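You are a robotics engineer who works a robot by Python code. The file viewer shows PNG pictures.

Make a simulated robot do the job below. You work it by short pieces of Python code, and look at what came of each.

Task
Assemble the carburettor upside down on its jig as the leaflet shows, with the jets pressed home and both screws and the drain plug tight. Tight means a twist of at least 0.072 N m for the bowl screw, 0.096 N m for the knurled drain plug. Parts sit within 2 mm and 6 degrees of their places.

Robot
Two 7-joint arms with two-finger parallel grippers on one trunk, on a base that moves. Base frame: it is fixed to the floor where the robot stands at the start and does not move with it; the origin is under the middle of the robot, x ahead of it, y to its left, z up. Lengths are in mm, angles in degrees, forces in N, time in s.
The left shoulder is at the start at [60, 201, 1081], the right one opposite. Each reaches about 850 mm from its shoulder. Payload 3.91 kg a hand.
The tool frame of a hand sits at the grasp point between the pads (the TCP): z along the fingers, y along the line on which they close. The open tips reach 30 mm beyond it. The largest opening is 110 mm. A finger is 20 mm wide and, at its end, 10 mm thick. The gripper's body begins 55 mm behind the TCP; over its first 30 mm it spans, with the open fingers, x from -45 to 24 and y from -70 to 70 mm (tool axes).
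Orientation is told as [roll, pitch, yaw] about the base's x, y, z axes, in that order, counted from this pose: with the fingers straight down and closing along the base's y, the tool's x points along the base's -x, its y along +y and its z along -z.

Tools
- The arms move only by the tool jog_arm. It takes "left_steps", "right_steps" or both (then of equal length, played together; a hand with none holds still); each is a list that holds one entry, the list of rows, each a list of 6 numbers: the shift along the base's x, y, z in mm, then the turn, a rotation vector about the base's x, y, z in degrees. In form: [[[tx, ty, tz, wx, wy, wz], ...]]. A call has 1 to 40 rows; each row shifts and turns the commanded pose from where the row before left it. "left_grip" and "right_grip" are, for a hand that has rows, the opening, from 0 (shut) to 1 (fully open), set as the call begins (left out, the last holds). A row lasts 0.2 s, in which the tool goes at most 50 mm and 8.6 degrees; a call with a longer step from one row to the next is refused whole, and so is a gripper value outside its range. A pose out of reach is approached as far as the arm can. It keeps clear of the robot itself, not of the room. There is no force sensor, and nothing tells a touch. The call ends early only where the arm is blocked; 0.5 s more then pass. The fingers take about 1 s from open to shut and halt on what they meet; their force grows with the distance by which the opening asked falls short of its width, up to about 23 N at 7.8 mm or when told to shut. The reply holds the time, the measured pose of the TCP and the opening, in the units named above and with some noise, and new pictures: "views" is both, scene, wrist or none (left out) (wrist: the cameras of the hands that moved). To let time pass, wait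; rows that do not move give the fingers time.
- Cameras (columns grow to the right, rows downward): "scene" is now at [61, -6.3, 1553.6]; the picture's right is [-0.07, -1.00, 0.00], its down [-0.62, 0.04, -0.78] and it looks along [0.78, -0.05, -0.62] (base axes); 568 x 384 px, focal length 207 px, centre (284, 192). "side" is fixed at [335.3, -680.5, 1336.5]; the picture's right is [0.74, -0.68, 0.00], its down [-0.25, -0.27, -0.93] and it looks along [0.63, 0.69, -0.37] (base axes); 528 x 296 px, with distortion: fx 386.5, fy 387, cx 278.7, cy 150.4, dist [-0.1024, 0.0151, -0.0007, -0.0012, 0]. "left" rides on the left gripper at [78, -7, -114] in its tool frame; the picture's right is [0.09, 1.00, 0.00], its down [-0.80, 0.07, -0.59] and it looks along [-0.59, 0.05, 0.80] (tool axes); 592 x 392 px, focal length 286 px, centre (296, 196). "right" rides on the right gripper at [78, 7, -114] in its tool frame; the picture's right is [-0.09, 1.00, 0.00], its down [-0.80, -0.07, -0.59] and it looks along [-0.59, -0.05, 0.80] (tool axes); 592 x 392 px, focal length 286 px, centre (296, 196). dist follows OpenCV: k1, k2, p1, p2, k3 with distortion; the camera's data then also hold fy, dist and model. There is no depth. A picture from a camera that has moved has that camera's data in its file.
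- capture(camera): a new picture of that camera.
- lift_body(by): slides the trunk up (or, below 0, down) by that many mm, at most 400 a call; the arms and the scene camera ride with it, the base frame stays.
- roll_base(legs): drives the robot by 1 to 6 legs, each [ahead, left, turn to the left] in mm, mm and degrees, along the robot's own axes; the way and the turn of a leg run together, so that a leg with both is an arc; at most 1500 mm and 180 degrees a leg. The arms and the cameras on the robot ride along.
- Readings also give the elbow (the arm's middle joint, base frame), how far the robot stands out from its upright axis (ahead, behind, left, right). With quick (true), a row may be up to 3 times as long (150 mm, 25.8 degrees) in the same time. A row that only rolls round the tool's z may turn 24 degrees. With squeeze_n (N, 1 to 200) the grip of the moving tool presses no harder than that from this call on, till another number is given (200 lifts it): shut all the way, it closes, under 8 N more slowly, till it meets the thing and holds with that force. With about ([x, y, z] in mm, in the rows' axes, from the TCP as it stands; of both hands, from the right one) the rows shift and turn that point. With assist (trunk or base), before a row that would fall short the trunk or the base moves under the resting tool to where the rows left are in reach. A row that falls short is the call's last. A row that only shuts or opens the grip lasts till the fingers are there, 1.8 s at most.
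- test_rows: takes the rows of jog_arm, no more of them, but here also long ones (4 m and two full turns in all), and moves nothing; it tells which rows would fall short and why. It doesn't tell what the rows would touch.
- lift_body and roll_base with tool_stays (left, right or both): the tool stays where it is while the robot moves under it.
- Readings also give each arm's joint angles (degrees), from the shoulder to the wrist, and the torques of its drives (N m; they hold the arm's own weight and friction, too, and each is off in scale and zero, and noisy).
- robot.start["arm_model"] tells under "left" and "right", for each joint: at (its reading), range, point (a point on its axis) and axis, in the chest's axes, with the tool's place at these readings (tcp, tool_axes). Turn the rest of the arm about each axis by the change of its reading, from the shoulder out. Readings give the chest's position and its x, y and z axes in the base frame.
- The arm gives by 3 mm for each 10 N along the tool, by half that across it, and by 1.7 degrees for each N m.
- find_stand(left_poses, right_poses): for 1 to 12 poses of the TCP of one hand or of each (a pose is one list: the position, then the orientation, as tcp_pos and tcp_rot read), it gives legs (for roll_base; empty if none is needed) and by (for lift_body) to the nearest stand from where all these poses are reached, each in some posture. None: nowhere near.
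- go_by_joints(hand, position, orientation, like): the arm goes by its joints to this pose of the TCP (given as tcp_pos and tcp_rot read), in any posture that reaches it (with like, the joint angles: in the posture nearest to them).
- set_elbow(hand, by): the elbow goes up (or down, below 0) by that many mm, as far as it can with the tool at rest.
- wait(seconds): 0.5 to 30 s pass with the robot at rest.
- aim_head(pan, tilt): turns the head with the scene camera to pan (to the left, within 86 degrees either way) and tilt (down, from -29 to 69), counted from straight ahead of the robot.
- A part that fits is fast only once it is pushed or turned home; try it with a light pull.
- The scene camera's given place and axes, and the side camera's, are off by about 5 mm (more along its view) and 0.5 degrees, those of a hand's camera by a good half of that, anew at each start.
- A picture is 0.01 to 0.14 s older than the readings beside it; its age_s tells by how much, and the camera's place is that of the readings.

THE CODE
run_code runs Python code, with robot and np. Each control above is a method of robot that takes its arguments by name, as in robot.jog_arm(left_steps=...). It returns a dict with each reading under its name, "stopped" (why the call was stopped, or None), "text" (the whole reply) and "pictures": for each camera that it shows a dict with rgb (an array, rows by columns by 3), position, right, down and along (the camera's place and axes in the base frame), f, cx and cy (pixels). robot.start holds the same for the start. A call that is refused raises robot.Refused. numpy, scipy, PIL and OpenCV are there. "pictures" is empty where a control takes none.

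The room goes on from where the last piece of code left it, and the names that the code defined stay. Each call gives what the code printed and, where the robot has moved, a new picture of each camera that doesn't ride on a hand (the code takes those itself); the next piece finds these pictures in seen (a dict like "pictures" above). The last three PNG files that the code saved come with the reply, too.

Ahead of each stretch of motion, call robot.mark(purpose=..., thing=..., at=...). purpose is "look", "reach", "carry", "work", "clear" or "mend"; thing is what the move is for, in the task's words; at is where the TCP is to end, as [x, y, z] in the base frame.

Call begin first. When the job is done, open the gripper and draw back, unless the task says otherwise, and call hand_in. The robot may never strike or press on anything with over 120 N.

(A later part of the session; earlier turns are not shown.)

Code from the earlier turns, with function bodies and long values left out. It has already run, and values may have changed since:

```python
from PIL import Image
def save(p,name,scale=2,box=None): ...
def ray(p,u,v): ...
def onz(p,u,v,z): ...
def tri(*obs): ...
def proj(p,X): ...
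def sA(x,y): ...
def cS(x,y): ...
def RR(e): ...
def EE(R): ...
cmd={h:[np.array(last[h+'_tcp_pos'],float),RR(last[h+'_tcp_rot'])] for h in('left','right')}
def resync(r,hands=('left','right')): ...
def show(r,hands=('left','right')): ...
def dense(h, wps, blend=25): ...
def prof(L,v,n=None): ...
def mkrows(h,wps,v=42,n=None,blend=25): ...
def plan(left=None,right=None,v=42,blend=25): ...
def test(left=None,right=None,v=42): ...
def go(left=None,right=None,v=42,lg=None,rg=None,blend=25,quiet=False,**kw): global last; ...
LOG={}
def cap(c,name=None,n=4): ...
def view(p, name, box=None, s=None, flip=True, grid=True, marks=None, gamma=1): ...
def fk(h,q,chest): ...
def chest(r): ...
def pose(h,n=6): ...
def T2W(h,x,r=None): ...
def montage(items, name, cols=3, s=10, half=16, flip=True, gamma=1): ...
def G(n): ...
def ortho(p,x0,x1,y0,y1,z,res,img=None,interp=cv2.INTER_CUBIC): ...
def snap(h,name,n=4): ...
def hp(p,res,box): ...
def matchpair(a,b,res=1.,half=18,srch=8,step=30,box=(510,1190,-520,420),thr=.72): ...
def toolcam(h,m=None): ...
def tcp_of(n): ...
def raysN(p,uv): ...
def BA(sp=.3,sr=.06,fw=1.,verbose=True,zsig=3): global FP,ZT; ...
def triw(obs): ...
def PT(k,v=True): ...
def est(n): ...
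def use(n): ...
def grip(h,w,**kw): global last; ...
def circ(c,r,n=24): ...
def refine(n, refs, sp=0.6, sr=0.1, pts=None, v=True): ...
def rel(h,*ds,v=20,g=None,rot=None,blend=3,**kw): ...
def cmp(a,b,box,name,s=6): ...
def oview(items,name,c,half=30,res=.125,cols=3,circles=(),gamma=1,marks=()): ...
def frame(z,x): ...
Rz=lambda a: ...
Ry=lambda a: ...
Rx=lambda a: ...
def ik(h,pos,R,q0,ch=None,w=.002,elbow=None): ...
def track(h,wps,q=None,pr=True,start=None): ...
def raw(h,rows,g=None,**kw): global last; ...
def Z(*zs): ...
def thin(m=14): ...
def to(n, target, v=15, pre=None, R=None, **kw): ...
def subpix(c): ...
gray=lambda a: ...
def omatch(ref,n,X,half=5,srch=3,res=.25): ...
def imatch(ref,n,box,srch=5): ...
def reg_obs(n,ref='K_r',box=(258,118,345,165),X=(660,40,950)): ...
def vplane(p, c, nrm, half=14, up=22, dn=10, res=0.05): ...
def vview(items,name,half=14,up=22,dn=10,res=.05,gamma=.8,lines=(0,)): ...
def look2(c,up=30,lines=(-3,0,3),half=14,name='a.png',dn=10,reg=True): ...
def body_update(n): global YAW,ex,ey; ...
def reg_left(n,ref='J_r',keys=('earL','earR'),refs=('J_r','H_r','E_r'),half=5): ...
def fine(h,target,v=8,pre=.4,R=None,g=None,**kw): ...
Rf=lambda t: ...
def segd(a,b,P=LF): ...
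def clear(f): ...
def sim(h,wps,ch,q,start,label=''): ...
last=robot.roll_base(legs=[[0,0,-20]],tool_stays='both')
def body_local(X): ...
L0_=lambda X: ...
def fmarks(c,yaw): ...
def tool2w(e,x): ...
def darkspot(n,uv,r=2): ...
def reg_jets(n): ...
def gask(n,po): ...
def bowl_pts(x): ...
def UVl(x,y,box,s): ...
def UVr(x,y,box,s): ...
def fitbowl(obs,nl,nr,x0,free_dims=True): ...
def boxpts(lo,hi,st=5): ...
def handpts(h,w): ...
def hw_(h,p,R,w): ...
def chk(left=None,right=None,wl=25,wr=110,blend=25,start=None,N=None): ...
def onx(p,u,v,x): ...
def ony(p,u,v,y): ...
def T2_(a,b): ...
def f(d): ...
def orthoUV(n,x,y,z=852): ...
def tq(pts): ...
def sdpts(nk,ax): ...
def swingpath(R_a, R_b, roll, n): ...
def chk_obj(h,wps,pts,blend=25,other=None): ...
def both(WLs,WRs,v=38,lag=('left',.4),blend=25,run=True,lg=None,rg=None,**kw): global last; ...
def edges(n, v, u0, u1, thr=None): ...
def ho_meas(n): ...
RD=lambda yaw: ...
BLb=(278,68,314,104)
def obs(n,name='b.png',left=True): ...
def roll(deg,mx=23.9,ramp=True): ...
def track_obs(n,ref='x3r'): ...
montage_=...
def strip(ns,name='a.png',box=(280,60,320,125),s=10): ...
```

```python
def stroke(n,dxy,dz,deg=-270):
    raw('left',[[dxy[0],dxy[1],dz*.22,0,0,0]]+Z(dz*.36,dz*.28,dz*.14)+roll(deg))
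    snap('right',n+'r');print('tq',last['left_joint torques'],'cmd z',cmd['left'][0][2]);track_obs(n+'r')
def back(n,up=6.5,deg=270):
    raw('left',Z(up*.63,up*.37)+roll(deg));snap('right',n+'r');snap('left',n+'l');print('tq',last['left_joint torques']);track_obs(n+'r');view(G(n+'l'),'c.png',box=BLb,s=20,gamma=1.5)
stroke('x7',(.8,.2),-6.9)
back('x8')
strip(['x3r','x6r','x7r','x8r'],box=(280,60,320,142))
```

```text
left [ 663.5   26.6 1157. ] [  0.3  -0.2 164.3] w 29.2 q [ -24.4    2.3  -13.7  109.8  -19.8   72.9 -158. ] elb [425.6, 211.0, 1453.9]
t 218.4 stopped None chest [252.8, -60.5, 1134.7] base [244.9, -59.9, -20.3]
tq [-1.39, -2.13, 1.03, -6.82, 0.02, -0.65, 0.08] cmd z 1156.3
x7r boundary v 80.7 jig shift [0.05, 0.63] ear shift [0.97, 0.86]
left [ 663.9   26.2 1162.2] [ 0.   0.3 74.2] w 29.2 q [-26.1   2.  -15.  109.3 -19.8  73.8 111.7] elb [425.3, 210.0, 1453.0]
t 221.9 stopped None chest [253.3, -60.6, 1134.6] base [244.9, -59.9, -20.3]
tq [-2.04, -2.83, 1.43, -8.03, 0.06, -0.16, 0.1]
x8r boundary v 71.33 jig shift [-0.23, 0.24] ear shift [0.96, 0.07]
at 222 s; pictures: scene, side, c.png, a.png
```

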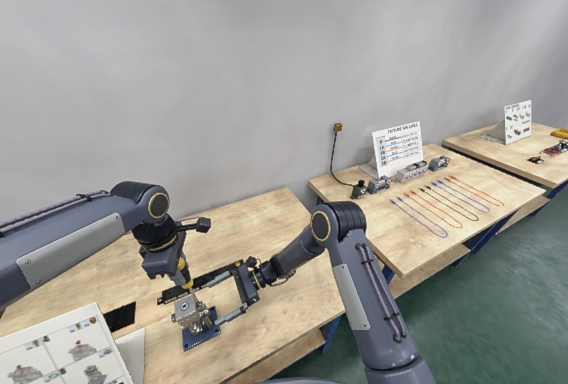

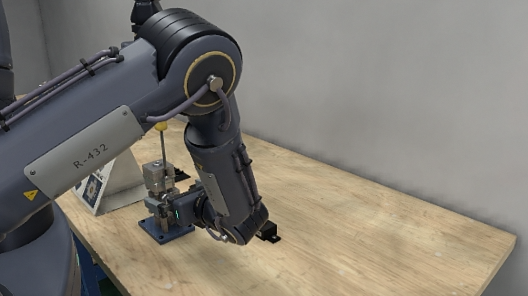

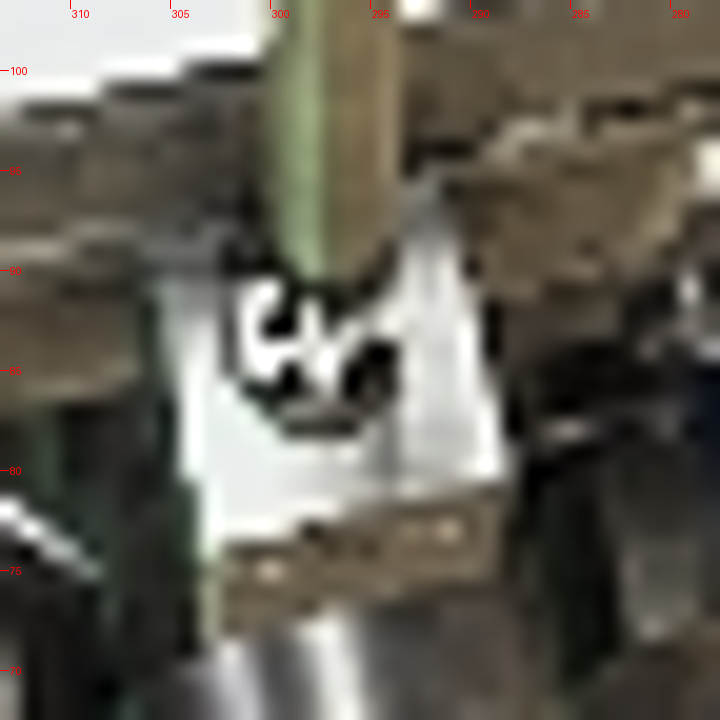

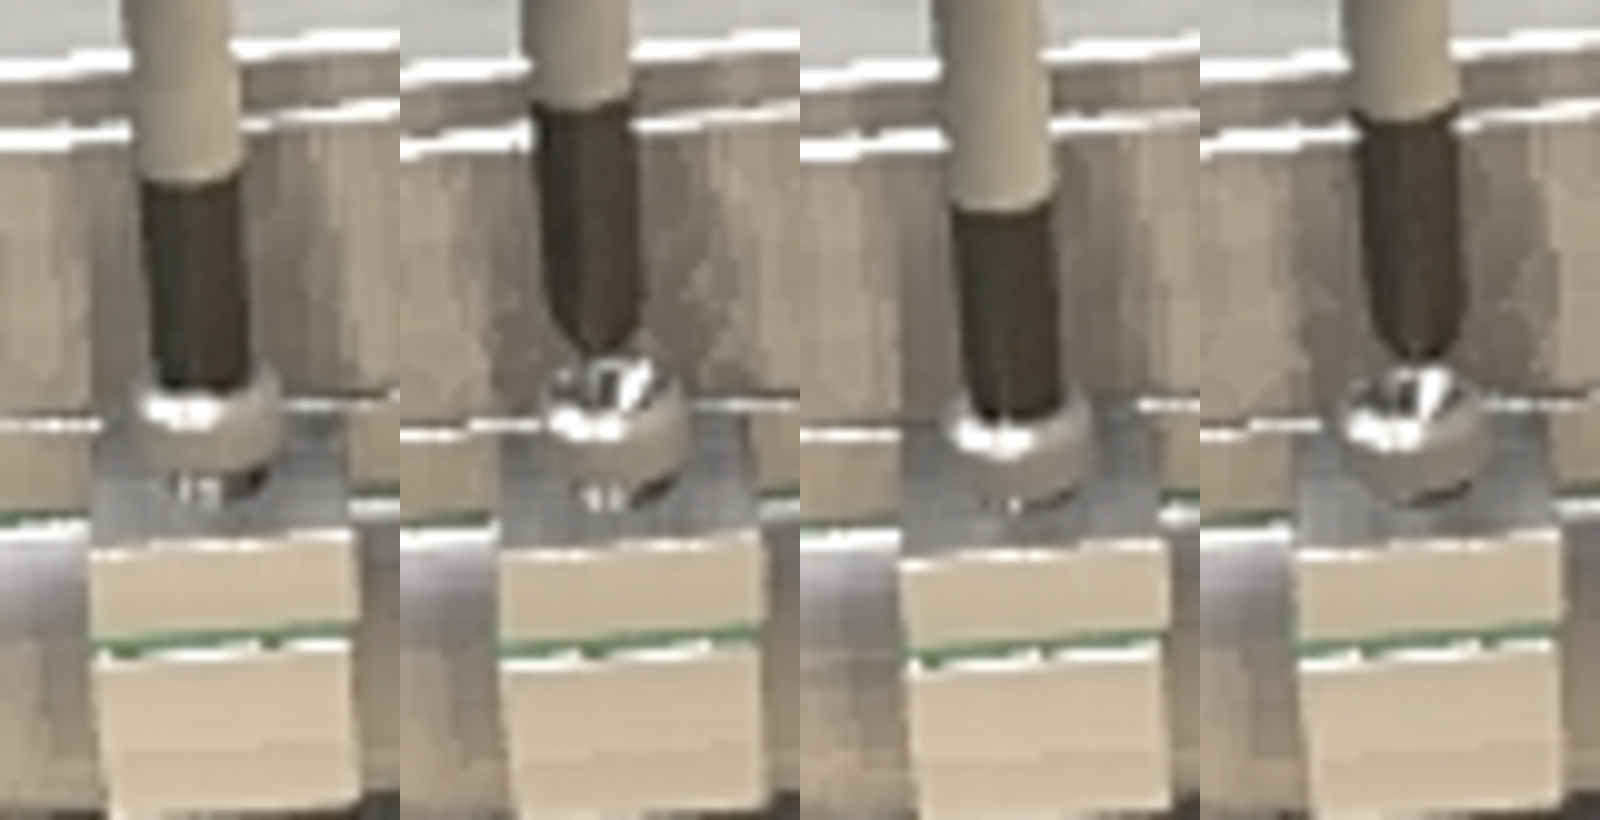

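```python
stroke('x9',(-.4,0),-7.0)
strip(['x3r','x7r','x8r','x9r'],box=(280,60,320,142))
```

```text
left [ 663.6   25.7 1155.7] [  0.2  -0.6 164.2] w 29.2 q [ -16.6    2.6   -5.5  109.6  -20.2   73.2 -157.8] elb [428.3, 207.5, 1454.0]
t 225.7 stopped None chest [253.0, -60.6, 1134.7] base [244.9, -59.9, -20.3]
tq [-1.73, -2.46, 1.2, -6.92, 0.03, -0.54, 0.07] cmd z 1155.8
x9r boundary v 81.77 jig shift [-0.14, 0.6] ear shift [0.83, 0.88]
at 226 s; pictures: scene, side, a.png
```

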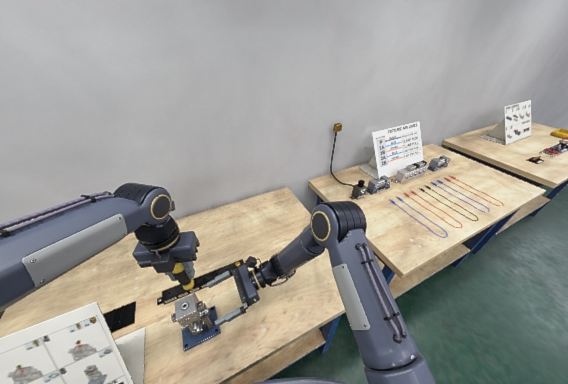

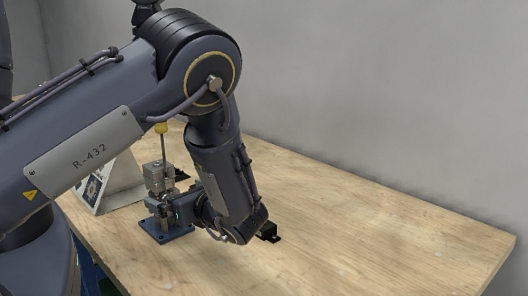

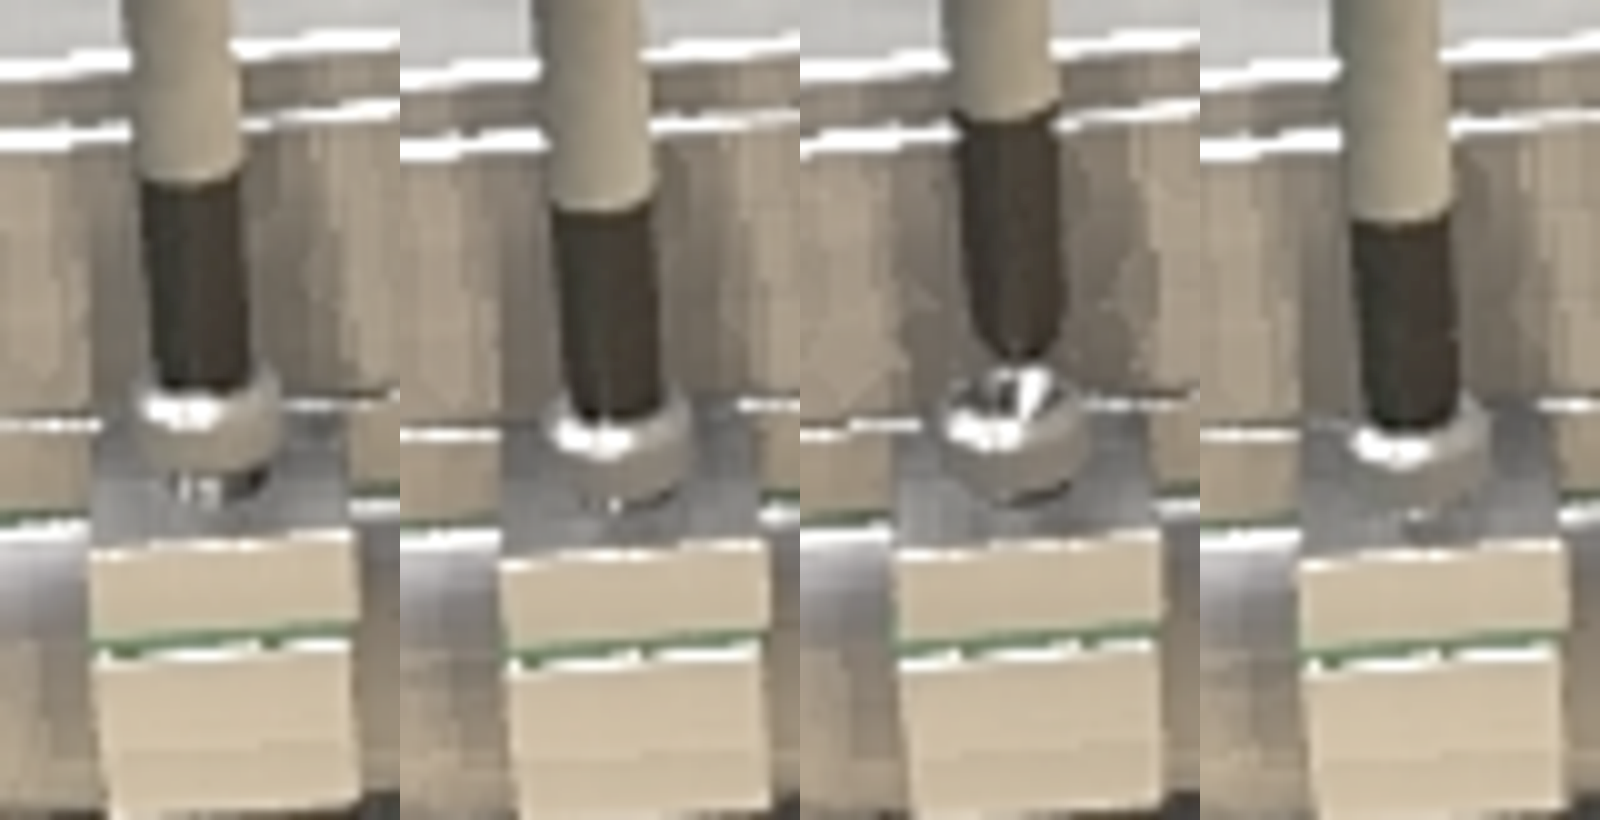

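```python
back('x10')
strip(['x2r','x8r','x10r'],box=(280,80,320,125),s=14)
```

```text
left [ 662.5   25.8 1161.6] [ 0.2  0.3 74.1] w 29.2 q [-19.4   2.   -8.2 109.2 -19.9  73.9 111.8] elb [424.8, 208.9, 1452.3]
t 229.2 stopped None chest [253.2, -60.5, 1134.6] base [244.9, -59.9, -20.3]
tq [-1.98, -2.79, 1.42, -8.59, 0.08, 0.12, 0.06]
x10r boundary v 71.83 jig shift [-0.06, 0.39] ear shift [1.05, 0.28]
at 229 s; pictures: scene, side, c.png, a.png
```

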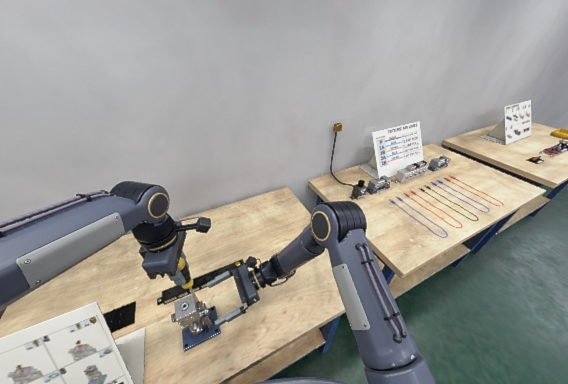

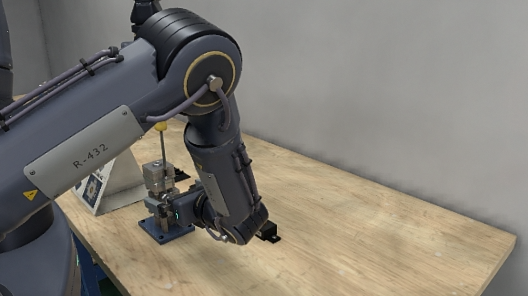

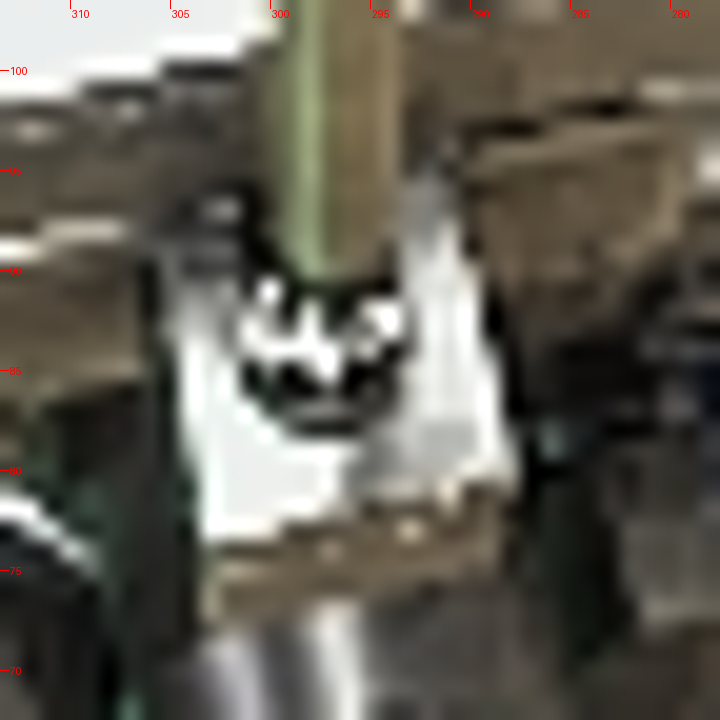

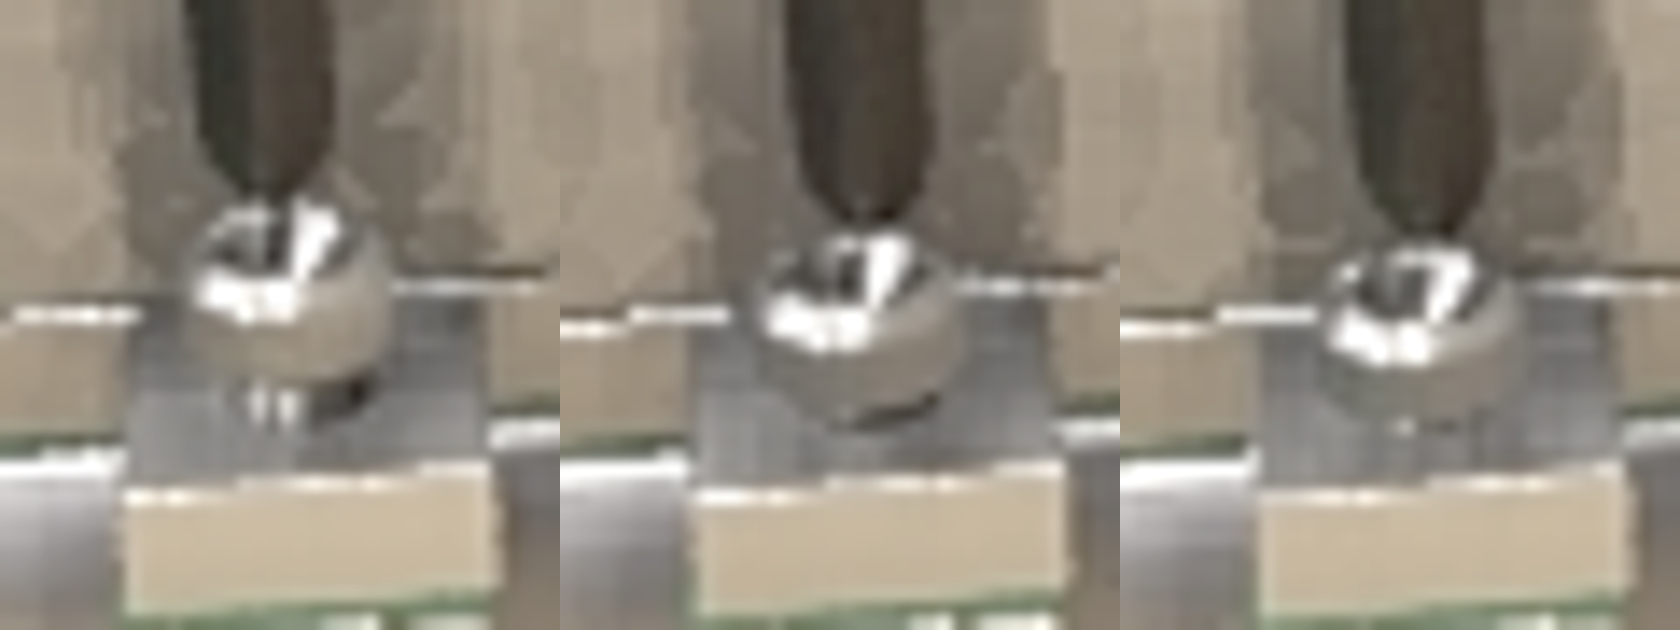

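```python
stroke('x11',(0,0),-7.1,deg=-200)
print(last['left_joint torques'][6])
if abs(last['left_joint torques'][6]-.05)<.12:
    raw('left',roll(-70));snap('right','x12r');print(last['left_joint torques']);track_obs('x12r')
    strip(['x9r','x11r','x12r'],box=(280,60,320,142))
```

```text
left [ 661.9   26.  1155.2] [   0.    -0.2 -125.9] w 29.2 q [-13.3   2.2  -2.2 110.1 -20.3  72.9 -87.5] elb [429.4, 212.4, 1451.9]
t 232.4 stopped None chest [252.8, -60.5, 1134.7] base [244.9, -59.9, -20.3]
tq [-1.28, -2.78, 0.95, -6.84, -0.04, -0.68, 0.05] cmd z 1155.2
x11r boundary v 82.65 jig shift [0.05, 0.69] ear shift [0.98, 0.87]
0.05
left [ 662.6   23.2 1154.8] [  0.    0.  164.1] w 29.2 q [ -11.4    2.3    0.   110.1  -20.6   72.9 -157.2] elb [427.9, 210.4, 1454.5]
t 233.5 stopped None chest [252.8, -60.4, 1134.7] base [244.9, -59.9, -20.3]
[-2.1, -2.84, 1.24, -6.75, -0.02, -0.76, 0.01]
x12r boundary v 82.93 jig shift [-0.0, 0.79] ear shift [1.31, 0.96]
at 234 s; pictures: scene, side, a.png
```

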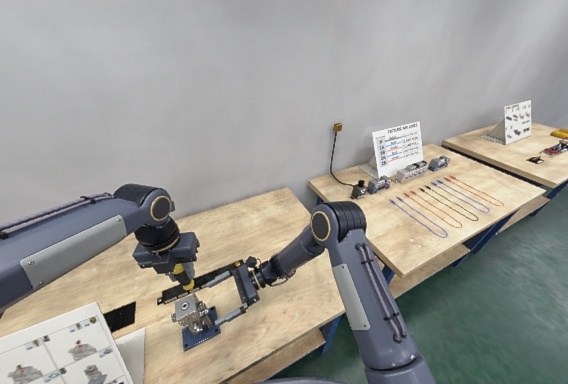

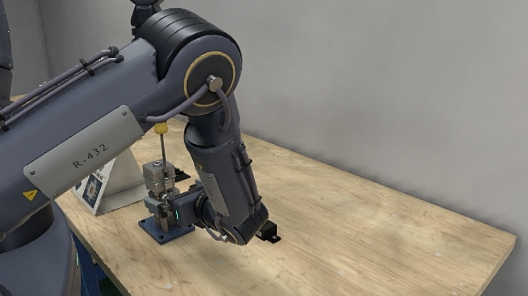

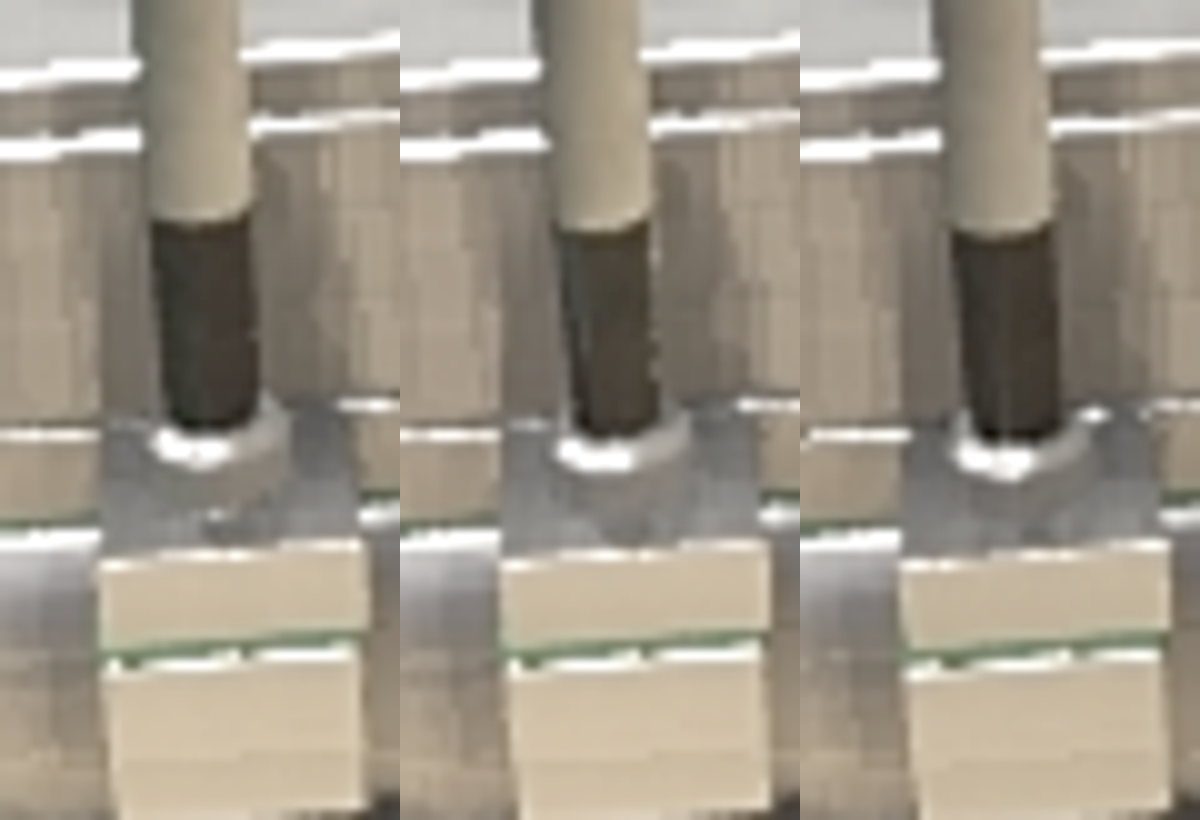

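```python
back('x13')
strip(['x2r','x10r','x13r'],box=(280,80,320,125),s=14)
```

```text
left [ 663.1   25.4 1160.4] [ 0.3 -0.1 74. ] w 29.2 q [-15.2   2.2  -3.6 109.2 -20.4  74.  112.3] elb [427.0, 209.3, 1457.9]
t 236.9 stopped None chest [253.2, -60.5, 1134.6] base [244.9, -59.9, -20.3]
tq [-2.37, -3.46, 1.59, -8.03, -0.04, 0.0, 0.03]
x13r boundary v 72.62 jig shift [-0.17, 0.38] ear shift [0.96, 0.18]
at 237 s; pictures: scene, side, c.png, a.png
```

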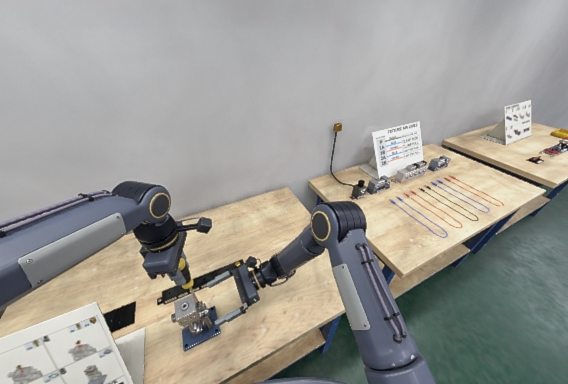

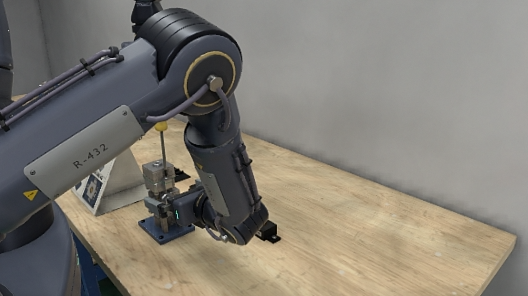

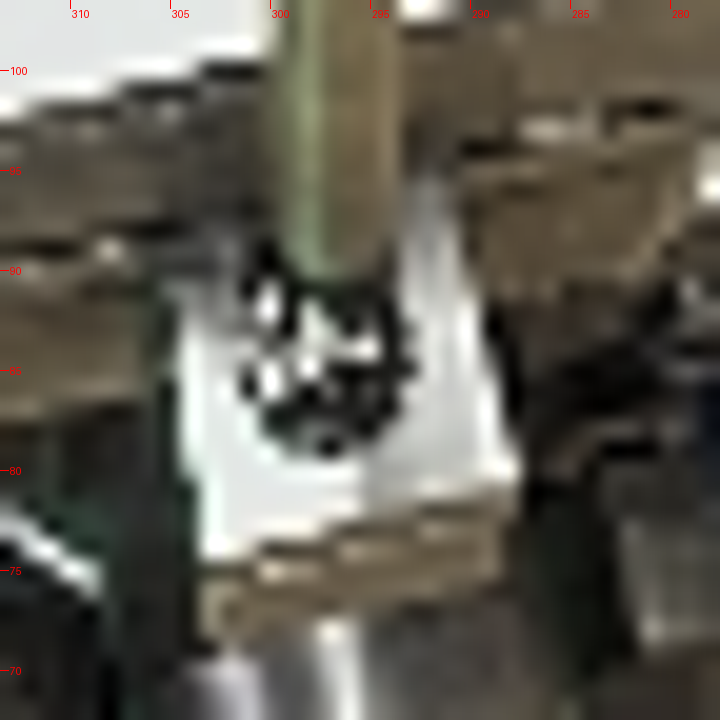

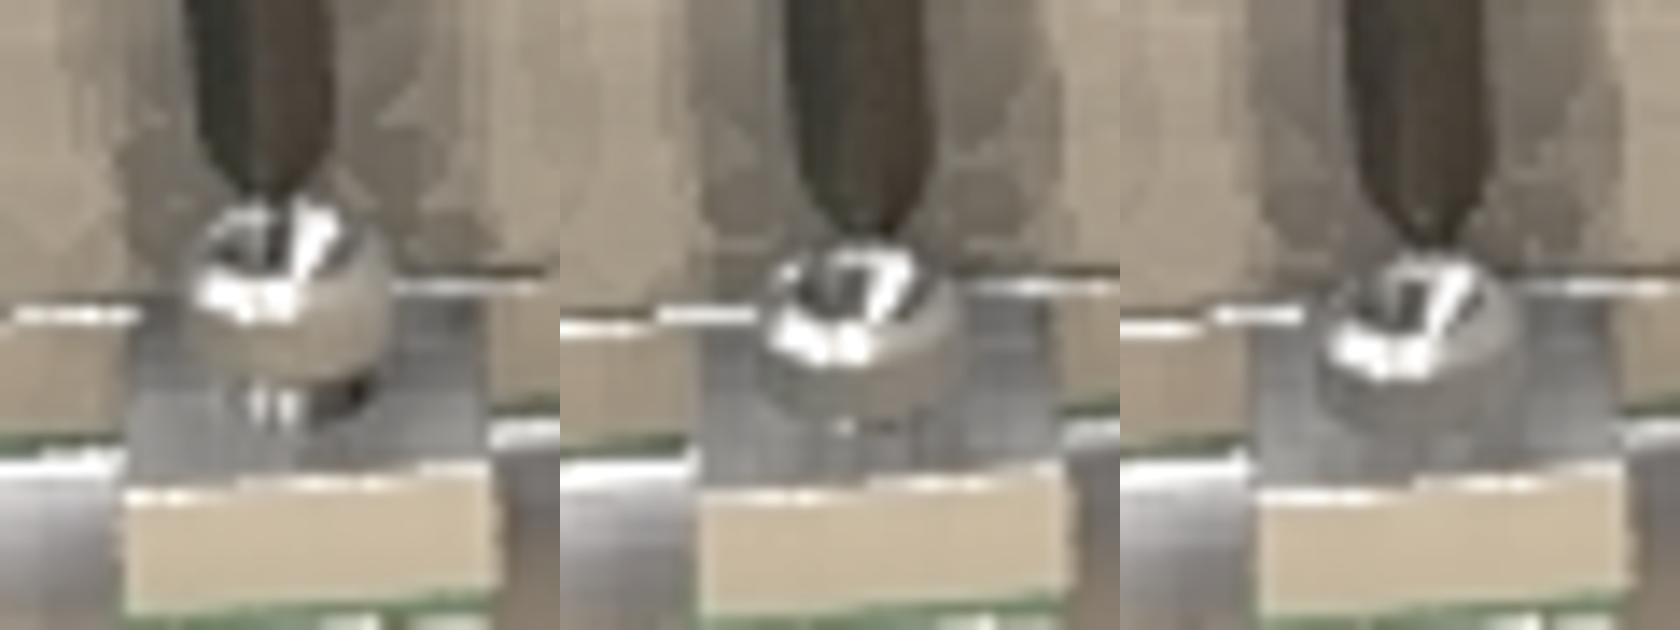

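```python
stroke('x14',(-.3,-.5),-7.4,deg=-45)
tot=45;ns=['x12r','x14r']
while tot<265 and last['left_joint torques'][6]>-.06:
    raw('left',roll(-45,ramp=False));tot+=45;n=f'x14_{tot}r';snap('right',n);ns.append(n);print(tot,last['left_joint torques']);track_obs(n)
strip(ns[-4:],box=(280,60,320,142))
```

```text
left [ 661.9   24.  1155.5] [ 0.1  0.4 29.3] w 29.2 q [-13.6   2.5  -2.4 109.9 -20.3  72.9  67.5] elb [428.1, 211.5, 1455.7]
t 238.8 stopped None chest [252.8, -60.5, 1134.7] base [244.9, -59.9, -20.3]
tq [-1.61, -2.55, 1.24, -6.67, -0.12, -0.63, 0.01] cmd z 1154.3000000000002
x14r boundary v 82.77 jig shift [-0.05, 0.4] ear shift [0.74, 0.56]
left [ 661.8   24.4 1156.5] [  0.1   0.2 -15.6] w 29.2 q [-12.5   2.4  -1.  110.  -20.6  72.9  23.1] elb [428.1, 211.5, 1455.7]
t 239.6 stopped None chest [252.8, -60.6, 1134.7] base [244.9, -59.9, -20.3]
90 [-1.82, -2.96, 1.08, -6.61, -0.32, -0.58, 0.04]
x14_90r boundary v 83.16 jig shift [0.01, 0.61] ear shift [0.88, 0.84]
left [ 663.1   24.3 1155.8] [ -0.3   0.2 -60.7] w 29.2 q [-11.1   2.5   0.2 110.  -20.5  73.  -22.1] elb [426.6, 207.6, 1452.5]
t 240.4 stopped None chest [252.8, -60.5, 1134.7] base [244.9, -59.9, -20.3]
135 [-2.01, -2.29, 1.23, -7.4, -0.34, -0.51, 0.05]
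x14_135r boundary v 83.34 jig shift [0.04, 0.68] ear shift [0.99, 0.86]
left [ 663.3   24.1 1155.7] [  -0.4    0.  -105.6] w 29.2 q [ -9.9   2.6   1.5 109.9 -20.6  73.1 -67. ] elb [429.6, 210.2, 1455.0]
t 241.2 stopped None chest [252.8, -60.5, 1134.7] base [244.9, -59.9, -20.3]
180 [-1.65, -2.88, 1.32, -7.04, -0.12, -0.97, 0.02]
x14_180r boundary v 83.71 jig shift [0.06, 0.77] ear shift [1.29, 0.95]
left [ 663.4   24.3 1155.6] [  -0.3   -0.4 -150.8] w 29.2 q [  -8.7    2.6    2.7  109.9  -20.6   73.  -112.1] elb [426.1, 212.3, 1453.4]
t 242.1 stopped None chest [252.8, -60.5, 1134.7] base [244.9, -59.9, -20.3]
225 [-1.71, -2.53, 1.24, -7.44, -0.11, -0.8, 0.06]
x14_225r boundary v 83.82 jig shift [0.08, 0.8] ear shift [1.52, 0.97]
left [ 663.    24.6 1155.4] [  0.1  -0.1 164.2] w 29.2 q [  -7.6    2.3    3.8  110.2  -20.7   72.8 -157. ] elb [428.6, 210.7, 1453.6]
t 243.0 stopped None chest [252.8, -60.5, 1134.7] base [244.9, -59.9, -20.3]
270 [-1.42, -2.55, 1.19, -7.08, 0.05, -0.14, 0.02]
x14_270r boundary v 84.14 jig shift [0.1, 0.84] ear shift [1.49, 1.06]
at 243 s; pictures: scene, side, a.png
```

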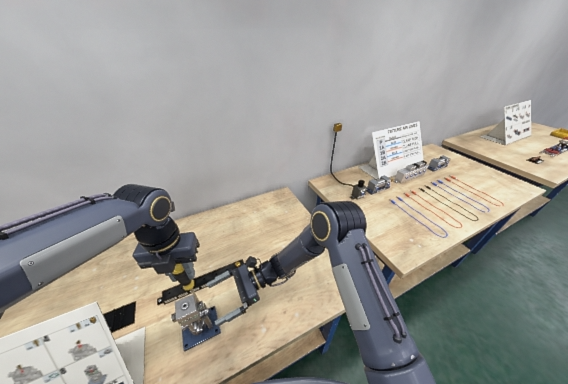

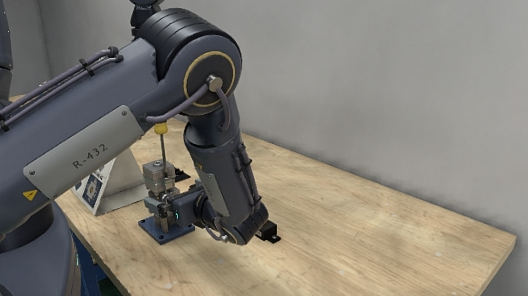

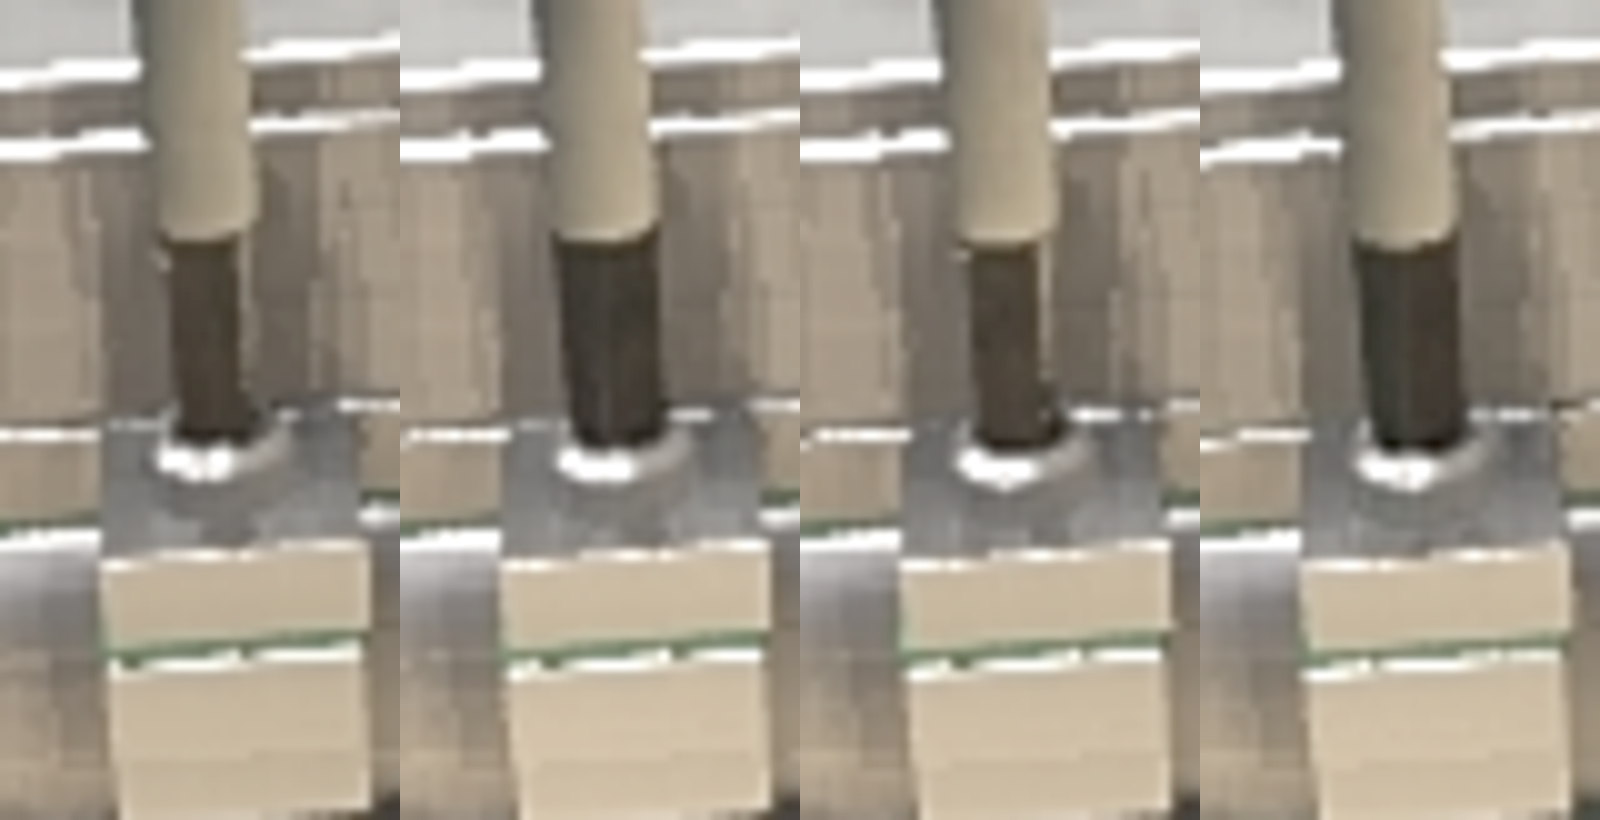

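```python
back('x15',up=7)
strip(['x2r','x13r','x15r'],box=(280,80,320,125),s=14)
```

```text
left [ 662.7   25.1 1160.4] [ 0.  -0.1 73.9] w 29.2 q [-12.4   1.9  -0.6 109.6 -20.6  73.6 112.6] elb [427.3, 212.5, 1454.4]
t 246.5 stopped None chest [253.1, -60.5, 1134.6] base [244.9, -59.9, -20.3]
tq [-1.5, -3.12, 1.12, -8.82, 0.02, 0.05, 0.1]
x15r boundary v 74.29 jig shift [-0.06, 0.37] ear shift [1.03, 0.33]
at 246 s; pictures: scene, side, c.png, a.png
```

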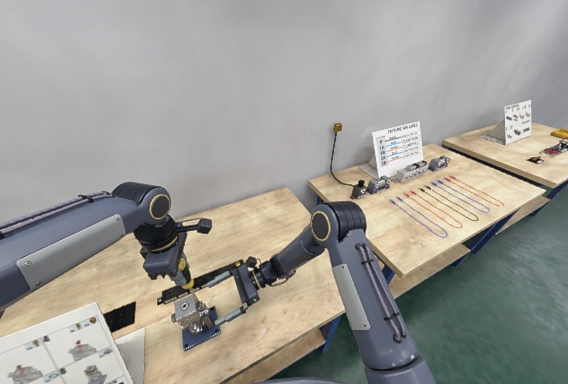

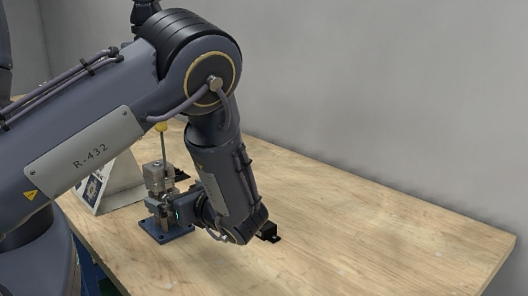

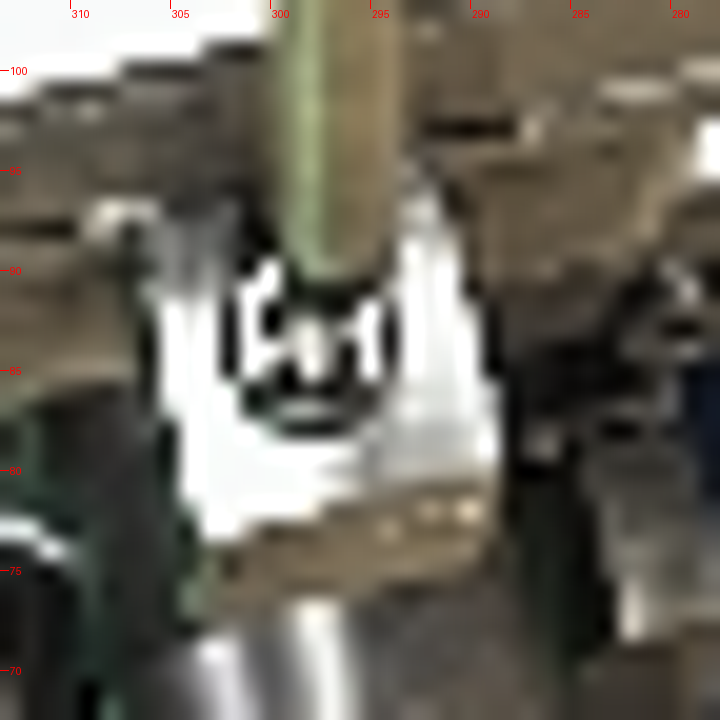

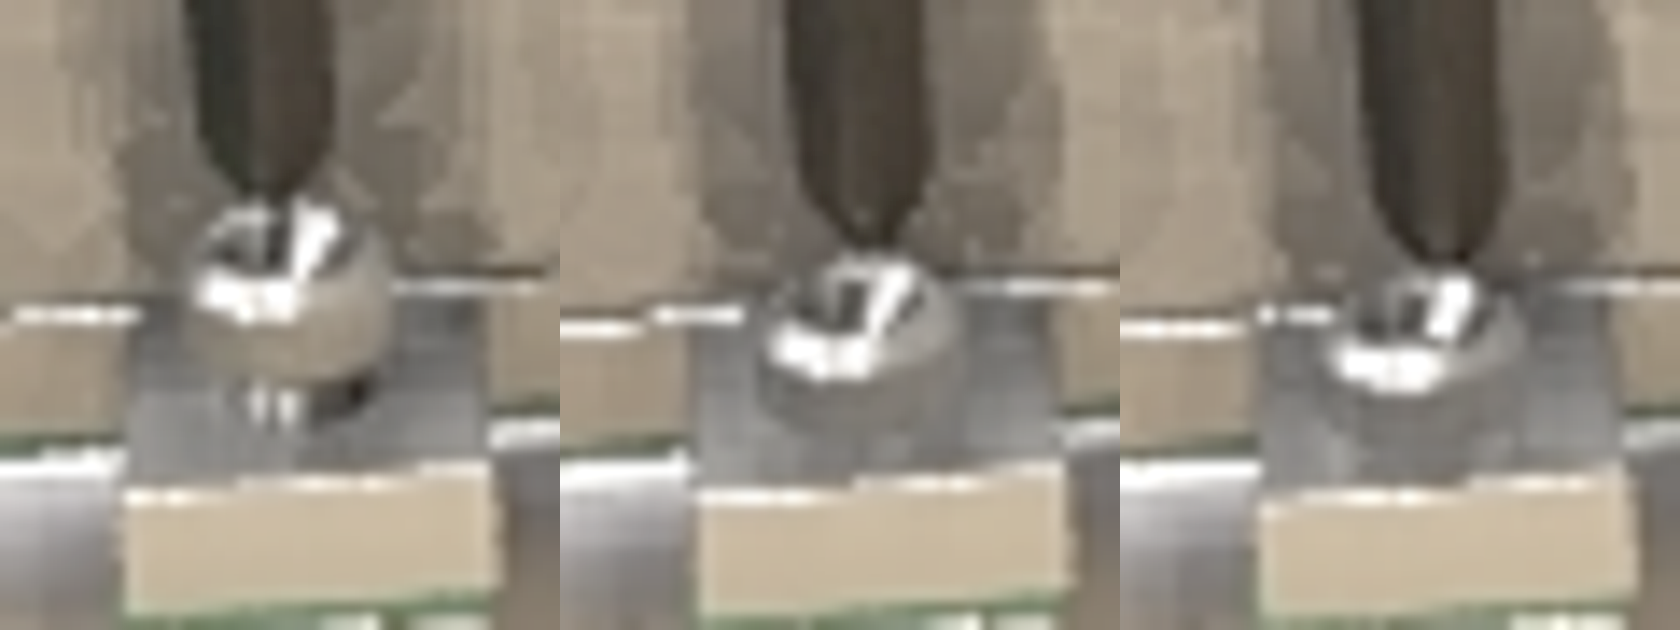

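```python
stroke('x16',(-.7,0),-7.5,deg=-60)
tot=60;ns=['x14_270r','x16r']
while tot<265 and last['left_joint torques'][6]>-.04:
    raw('left',roll(-42,ramp=False));tot+=42;n=f'x16_{tot}r';snap('right',n);ns.append(n);print(tot,last['left_joint torques']);track_obs(n)
strip(ns[-4:],box=(280,60,320,142))
```

```text
left [ 662.3   24.1 1155.1] [ 0.1  0.1 14.2] w 29.2 q [-10.7   2.4   0.9 110.3 -20.7  72.7  53.2] elb [431.1, 211.8, 1453.5]
t 248.5 stopped None chest [252.9, -60.5, 1134.7] base [244.9, -59.9, -20.3]
tq [-1.49, -2.35, 1.21, -7.05, 0.06, -0.09, 0.03] cmd z 1153.8000000000002
x16r boundary v 84.22 jig shift [-0.11, 0.66] ear shift [1.06, 0.96]
left [ 662.    26.  1153.9] [ -0.1   0.2 -28. ] w 29.2 q [ -9.5   2.4   1.9 110.1 -20.6  72.8  10.7] elb [430.4, 211.6, 1454.4]
t 249.4 stopped None chest [252.9, -60.5, 1134.7] base [244.9, -59.9, -20.3]
102 [-1.44, -2.46, 1.11, -6.94, -0.05, 0.01, 0.0]
x16_102r boundary v 84.1 jig shift [-0.02, 0.56] ear shift [1.18, 0.88]
left [ 662.8   24.5 1154.9] [ -0.1   0.  -69.6] w 29.2 q [ -8.5   2.3   3.  110.3 -20.7  72.7 -30.8] elb [427.4, 209.1, 1451.4]
t 250.2 stopped None chest [252.7, -60.4, 1134.7] base [244.9, -59.9, -20.3]
144 [-1.69, -2.5, 1.32, -7.25, -0.04, -0.36, -0.06]
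x16_144r boundary v 84.62 jig shift [0.08, 0.82] ear shift [1.3, 1.16]
at 250 s; pictures: scene, side, a.png
```

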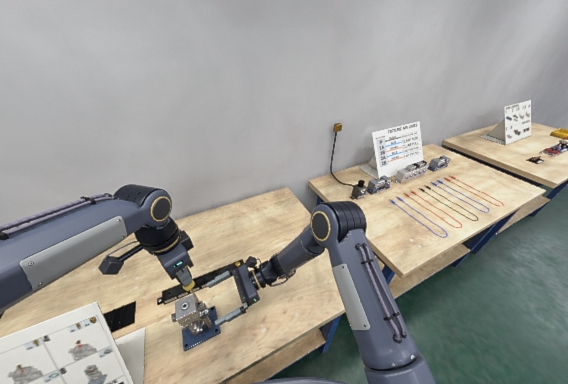

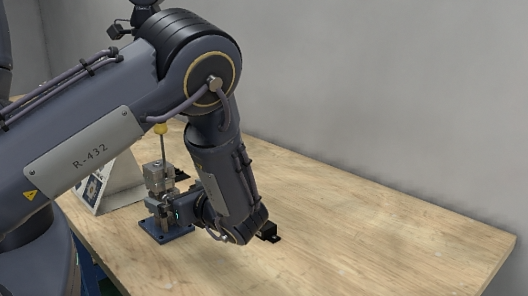

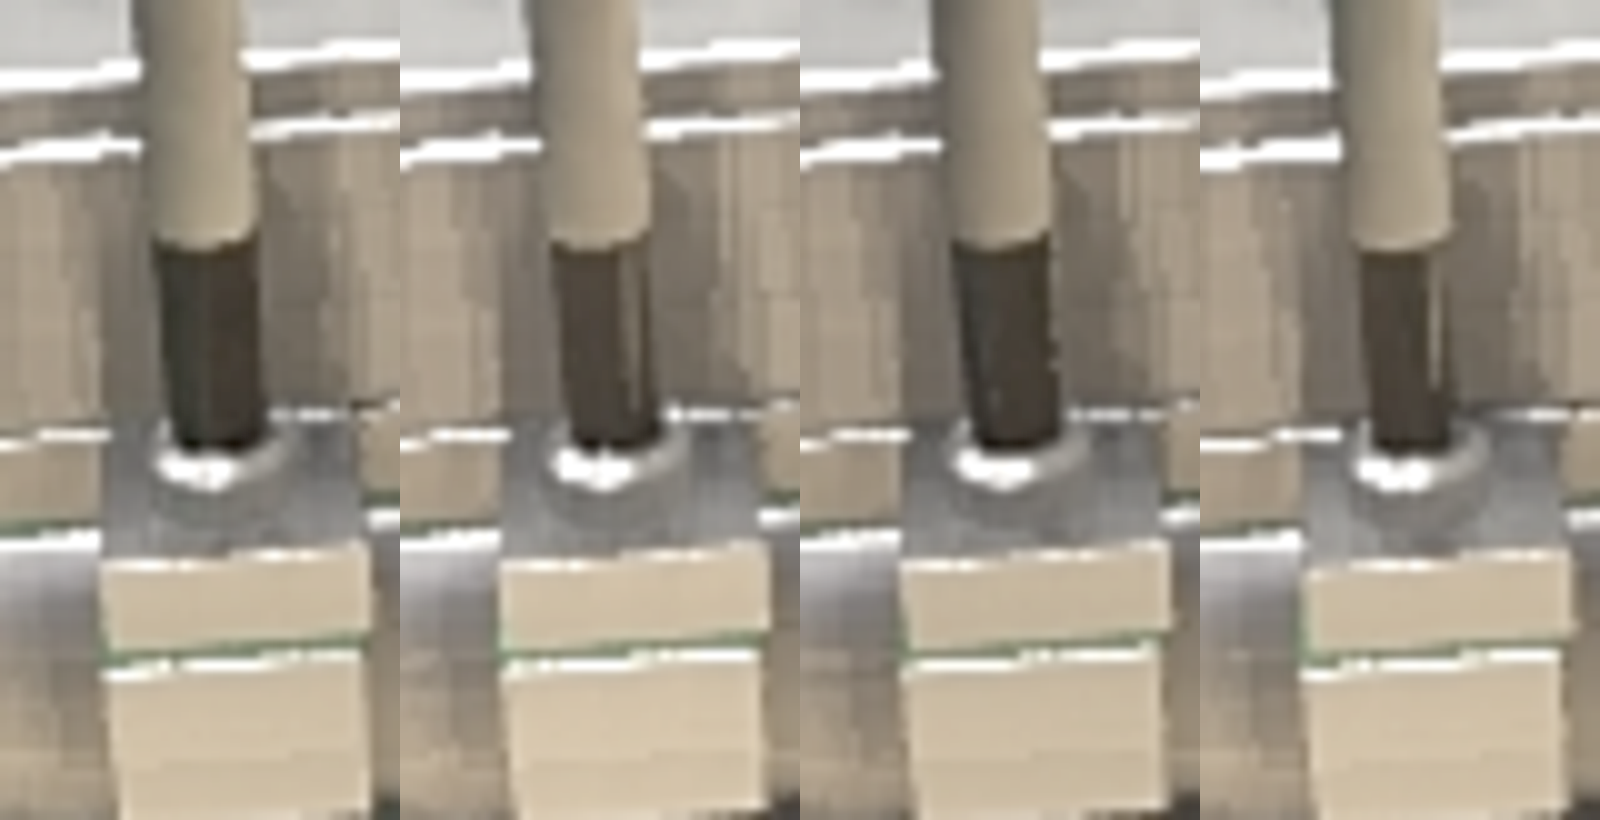

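```python
def tq7(k=3):
    global last
    v=[last['left_joint torques'][6]]
    for i in range(k): last=robot.wait(seconds=.5);v.append(last['left_joint torques'][6])
    print('q7 torque',v,round(np.mean(v),3));return np.mean(v)
tq7(2)
raw('left',roll(-20,mx=10,ramp=False));tot+=20;snap('right','x17r');track_obs('x17r');tq7(2)
strip(['x16_102r','x16_144r','x17r'],box=(280,60,320,142))
```

```text
q7 torque [-0.06, -0.01, -0.03] -0.033
left [ 662.7   24.6 1154.8] [ -0.3   0.  -89.6] w 29.2 q [ -8.    2.3   3.5 110.3 -20.6  72.8 -50.8] elb [424.6, 211.5, 1453.2]
t 251.9 stopped None chest [252.7, -60.4, 1134.7] base [244.9, -59.9, -20.3]
x17r boundary v 84.8 jig shift [0.06, 0.51] ear shift [0.24, 1.49]
q7 torque [-0.07, 0.0, 0.01] -0.02
at 254 s; pictures: scene, side, a.png
```

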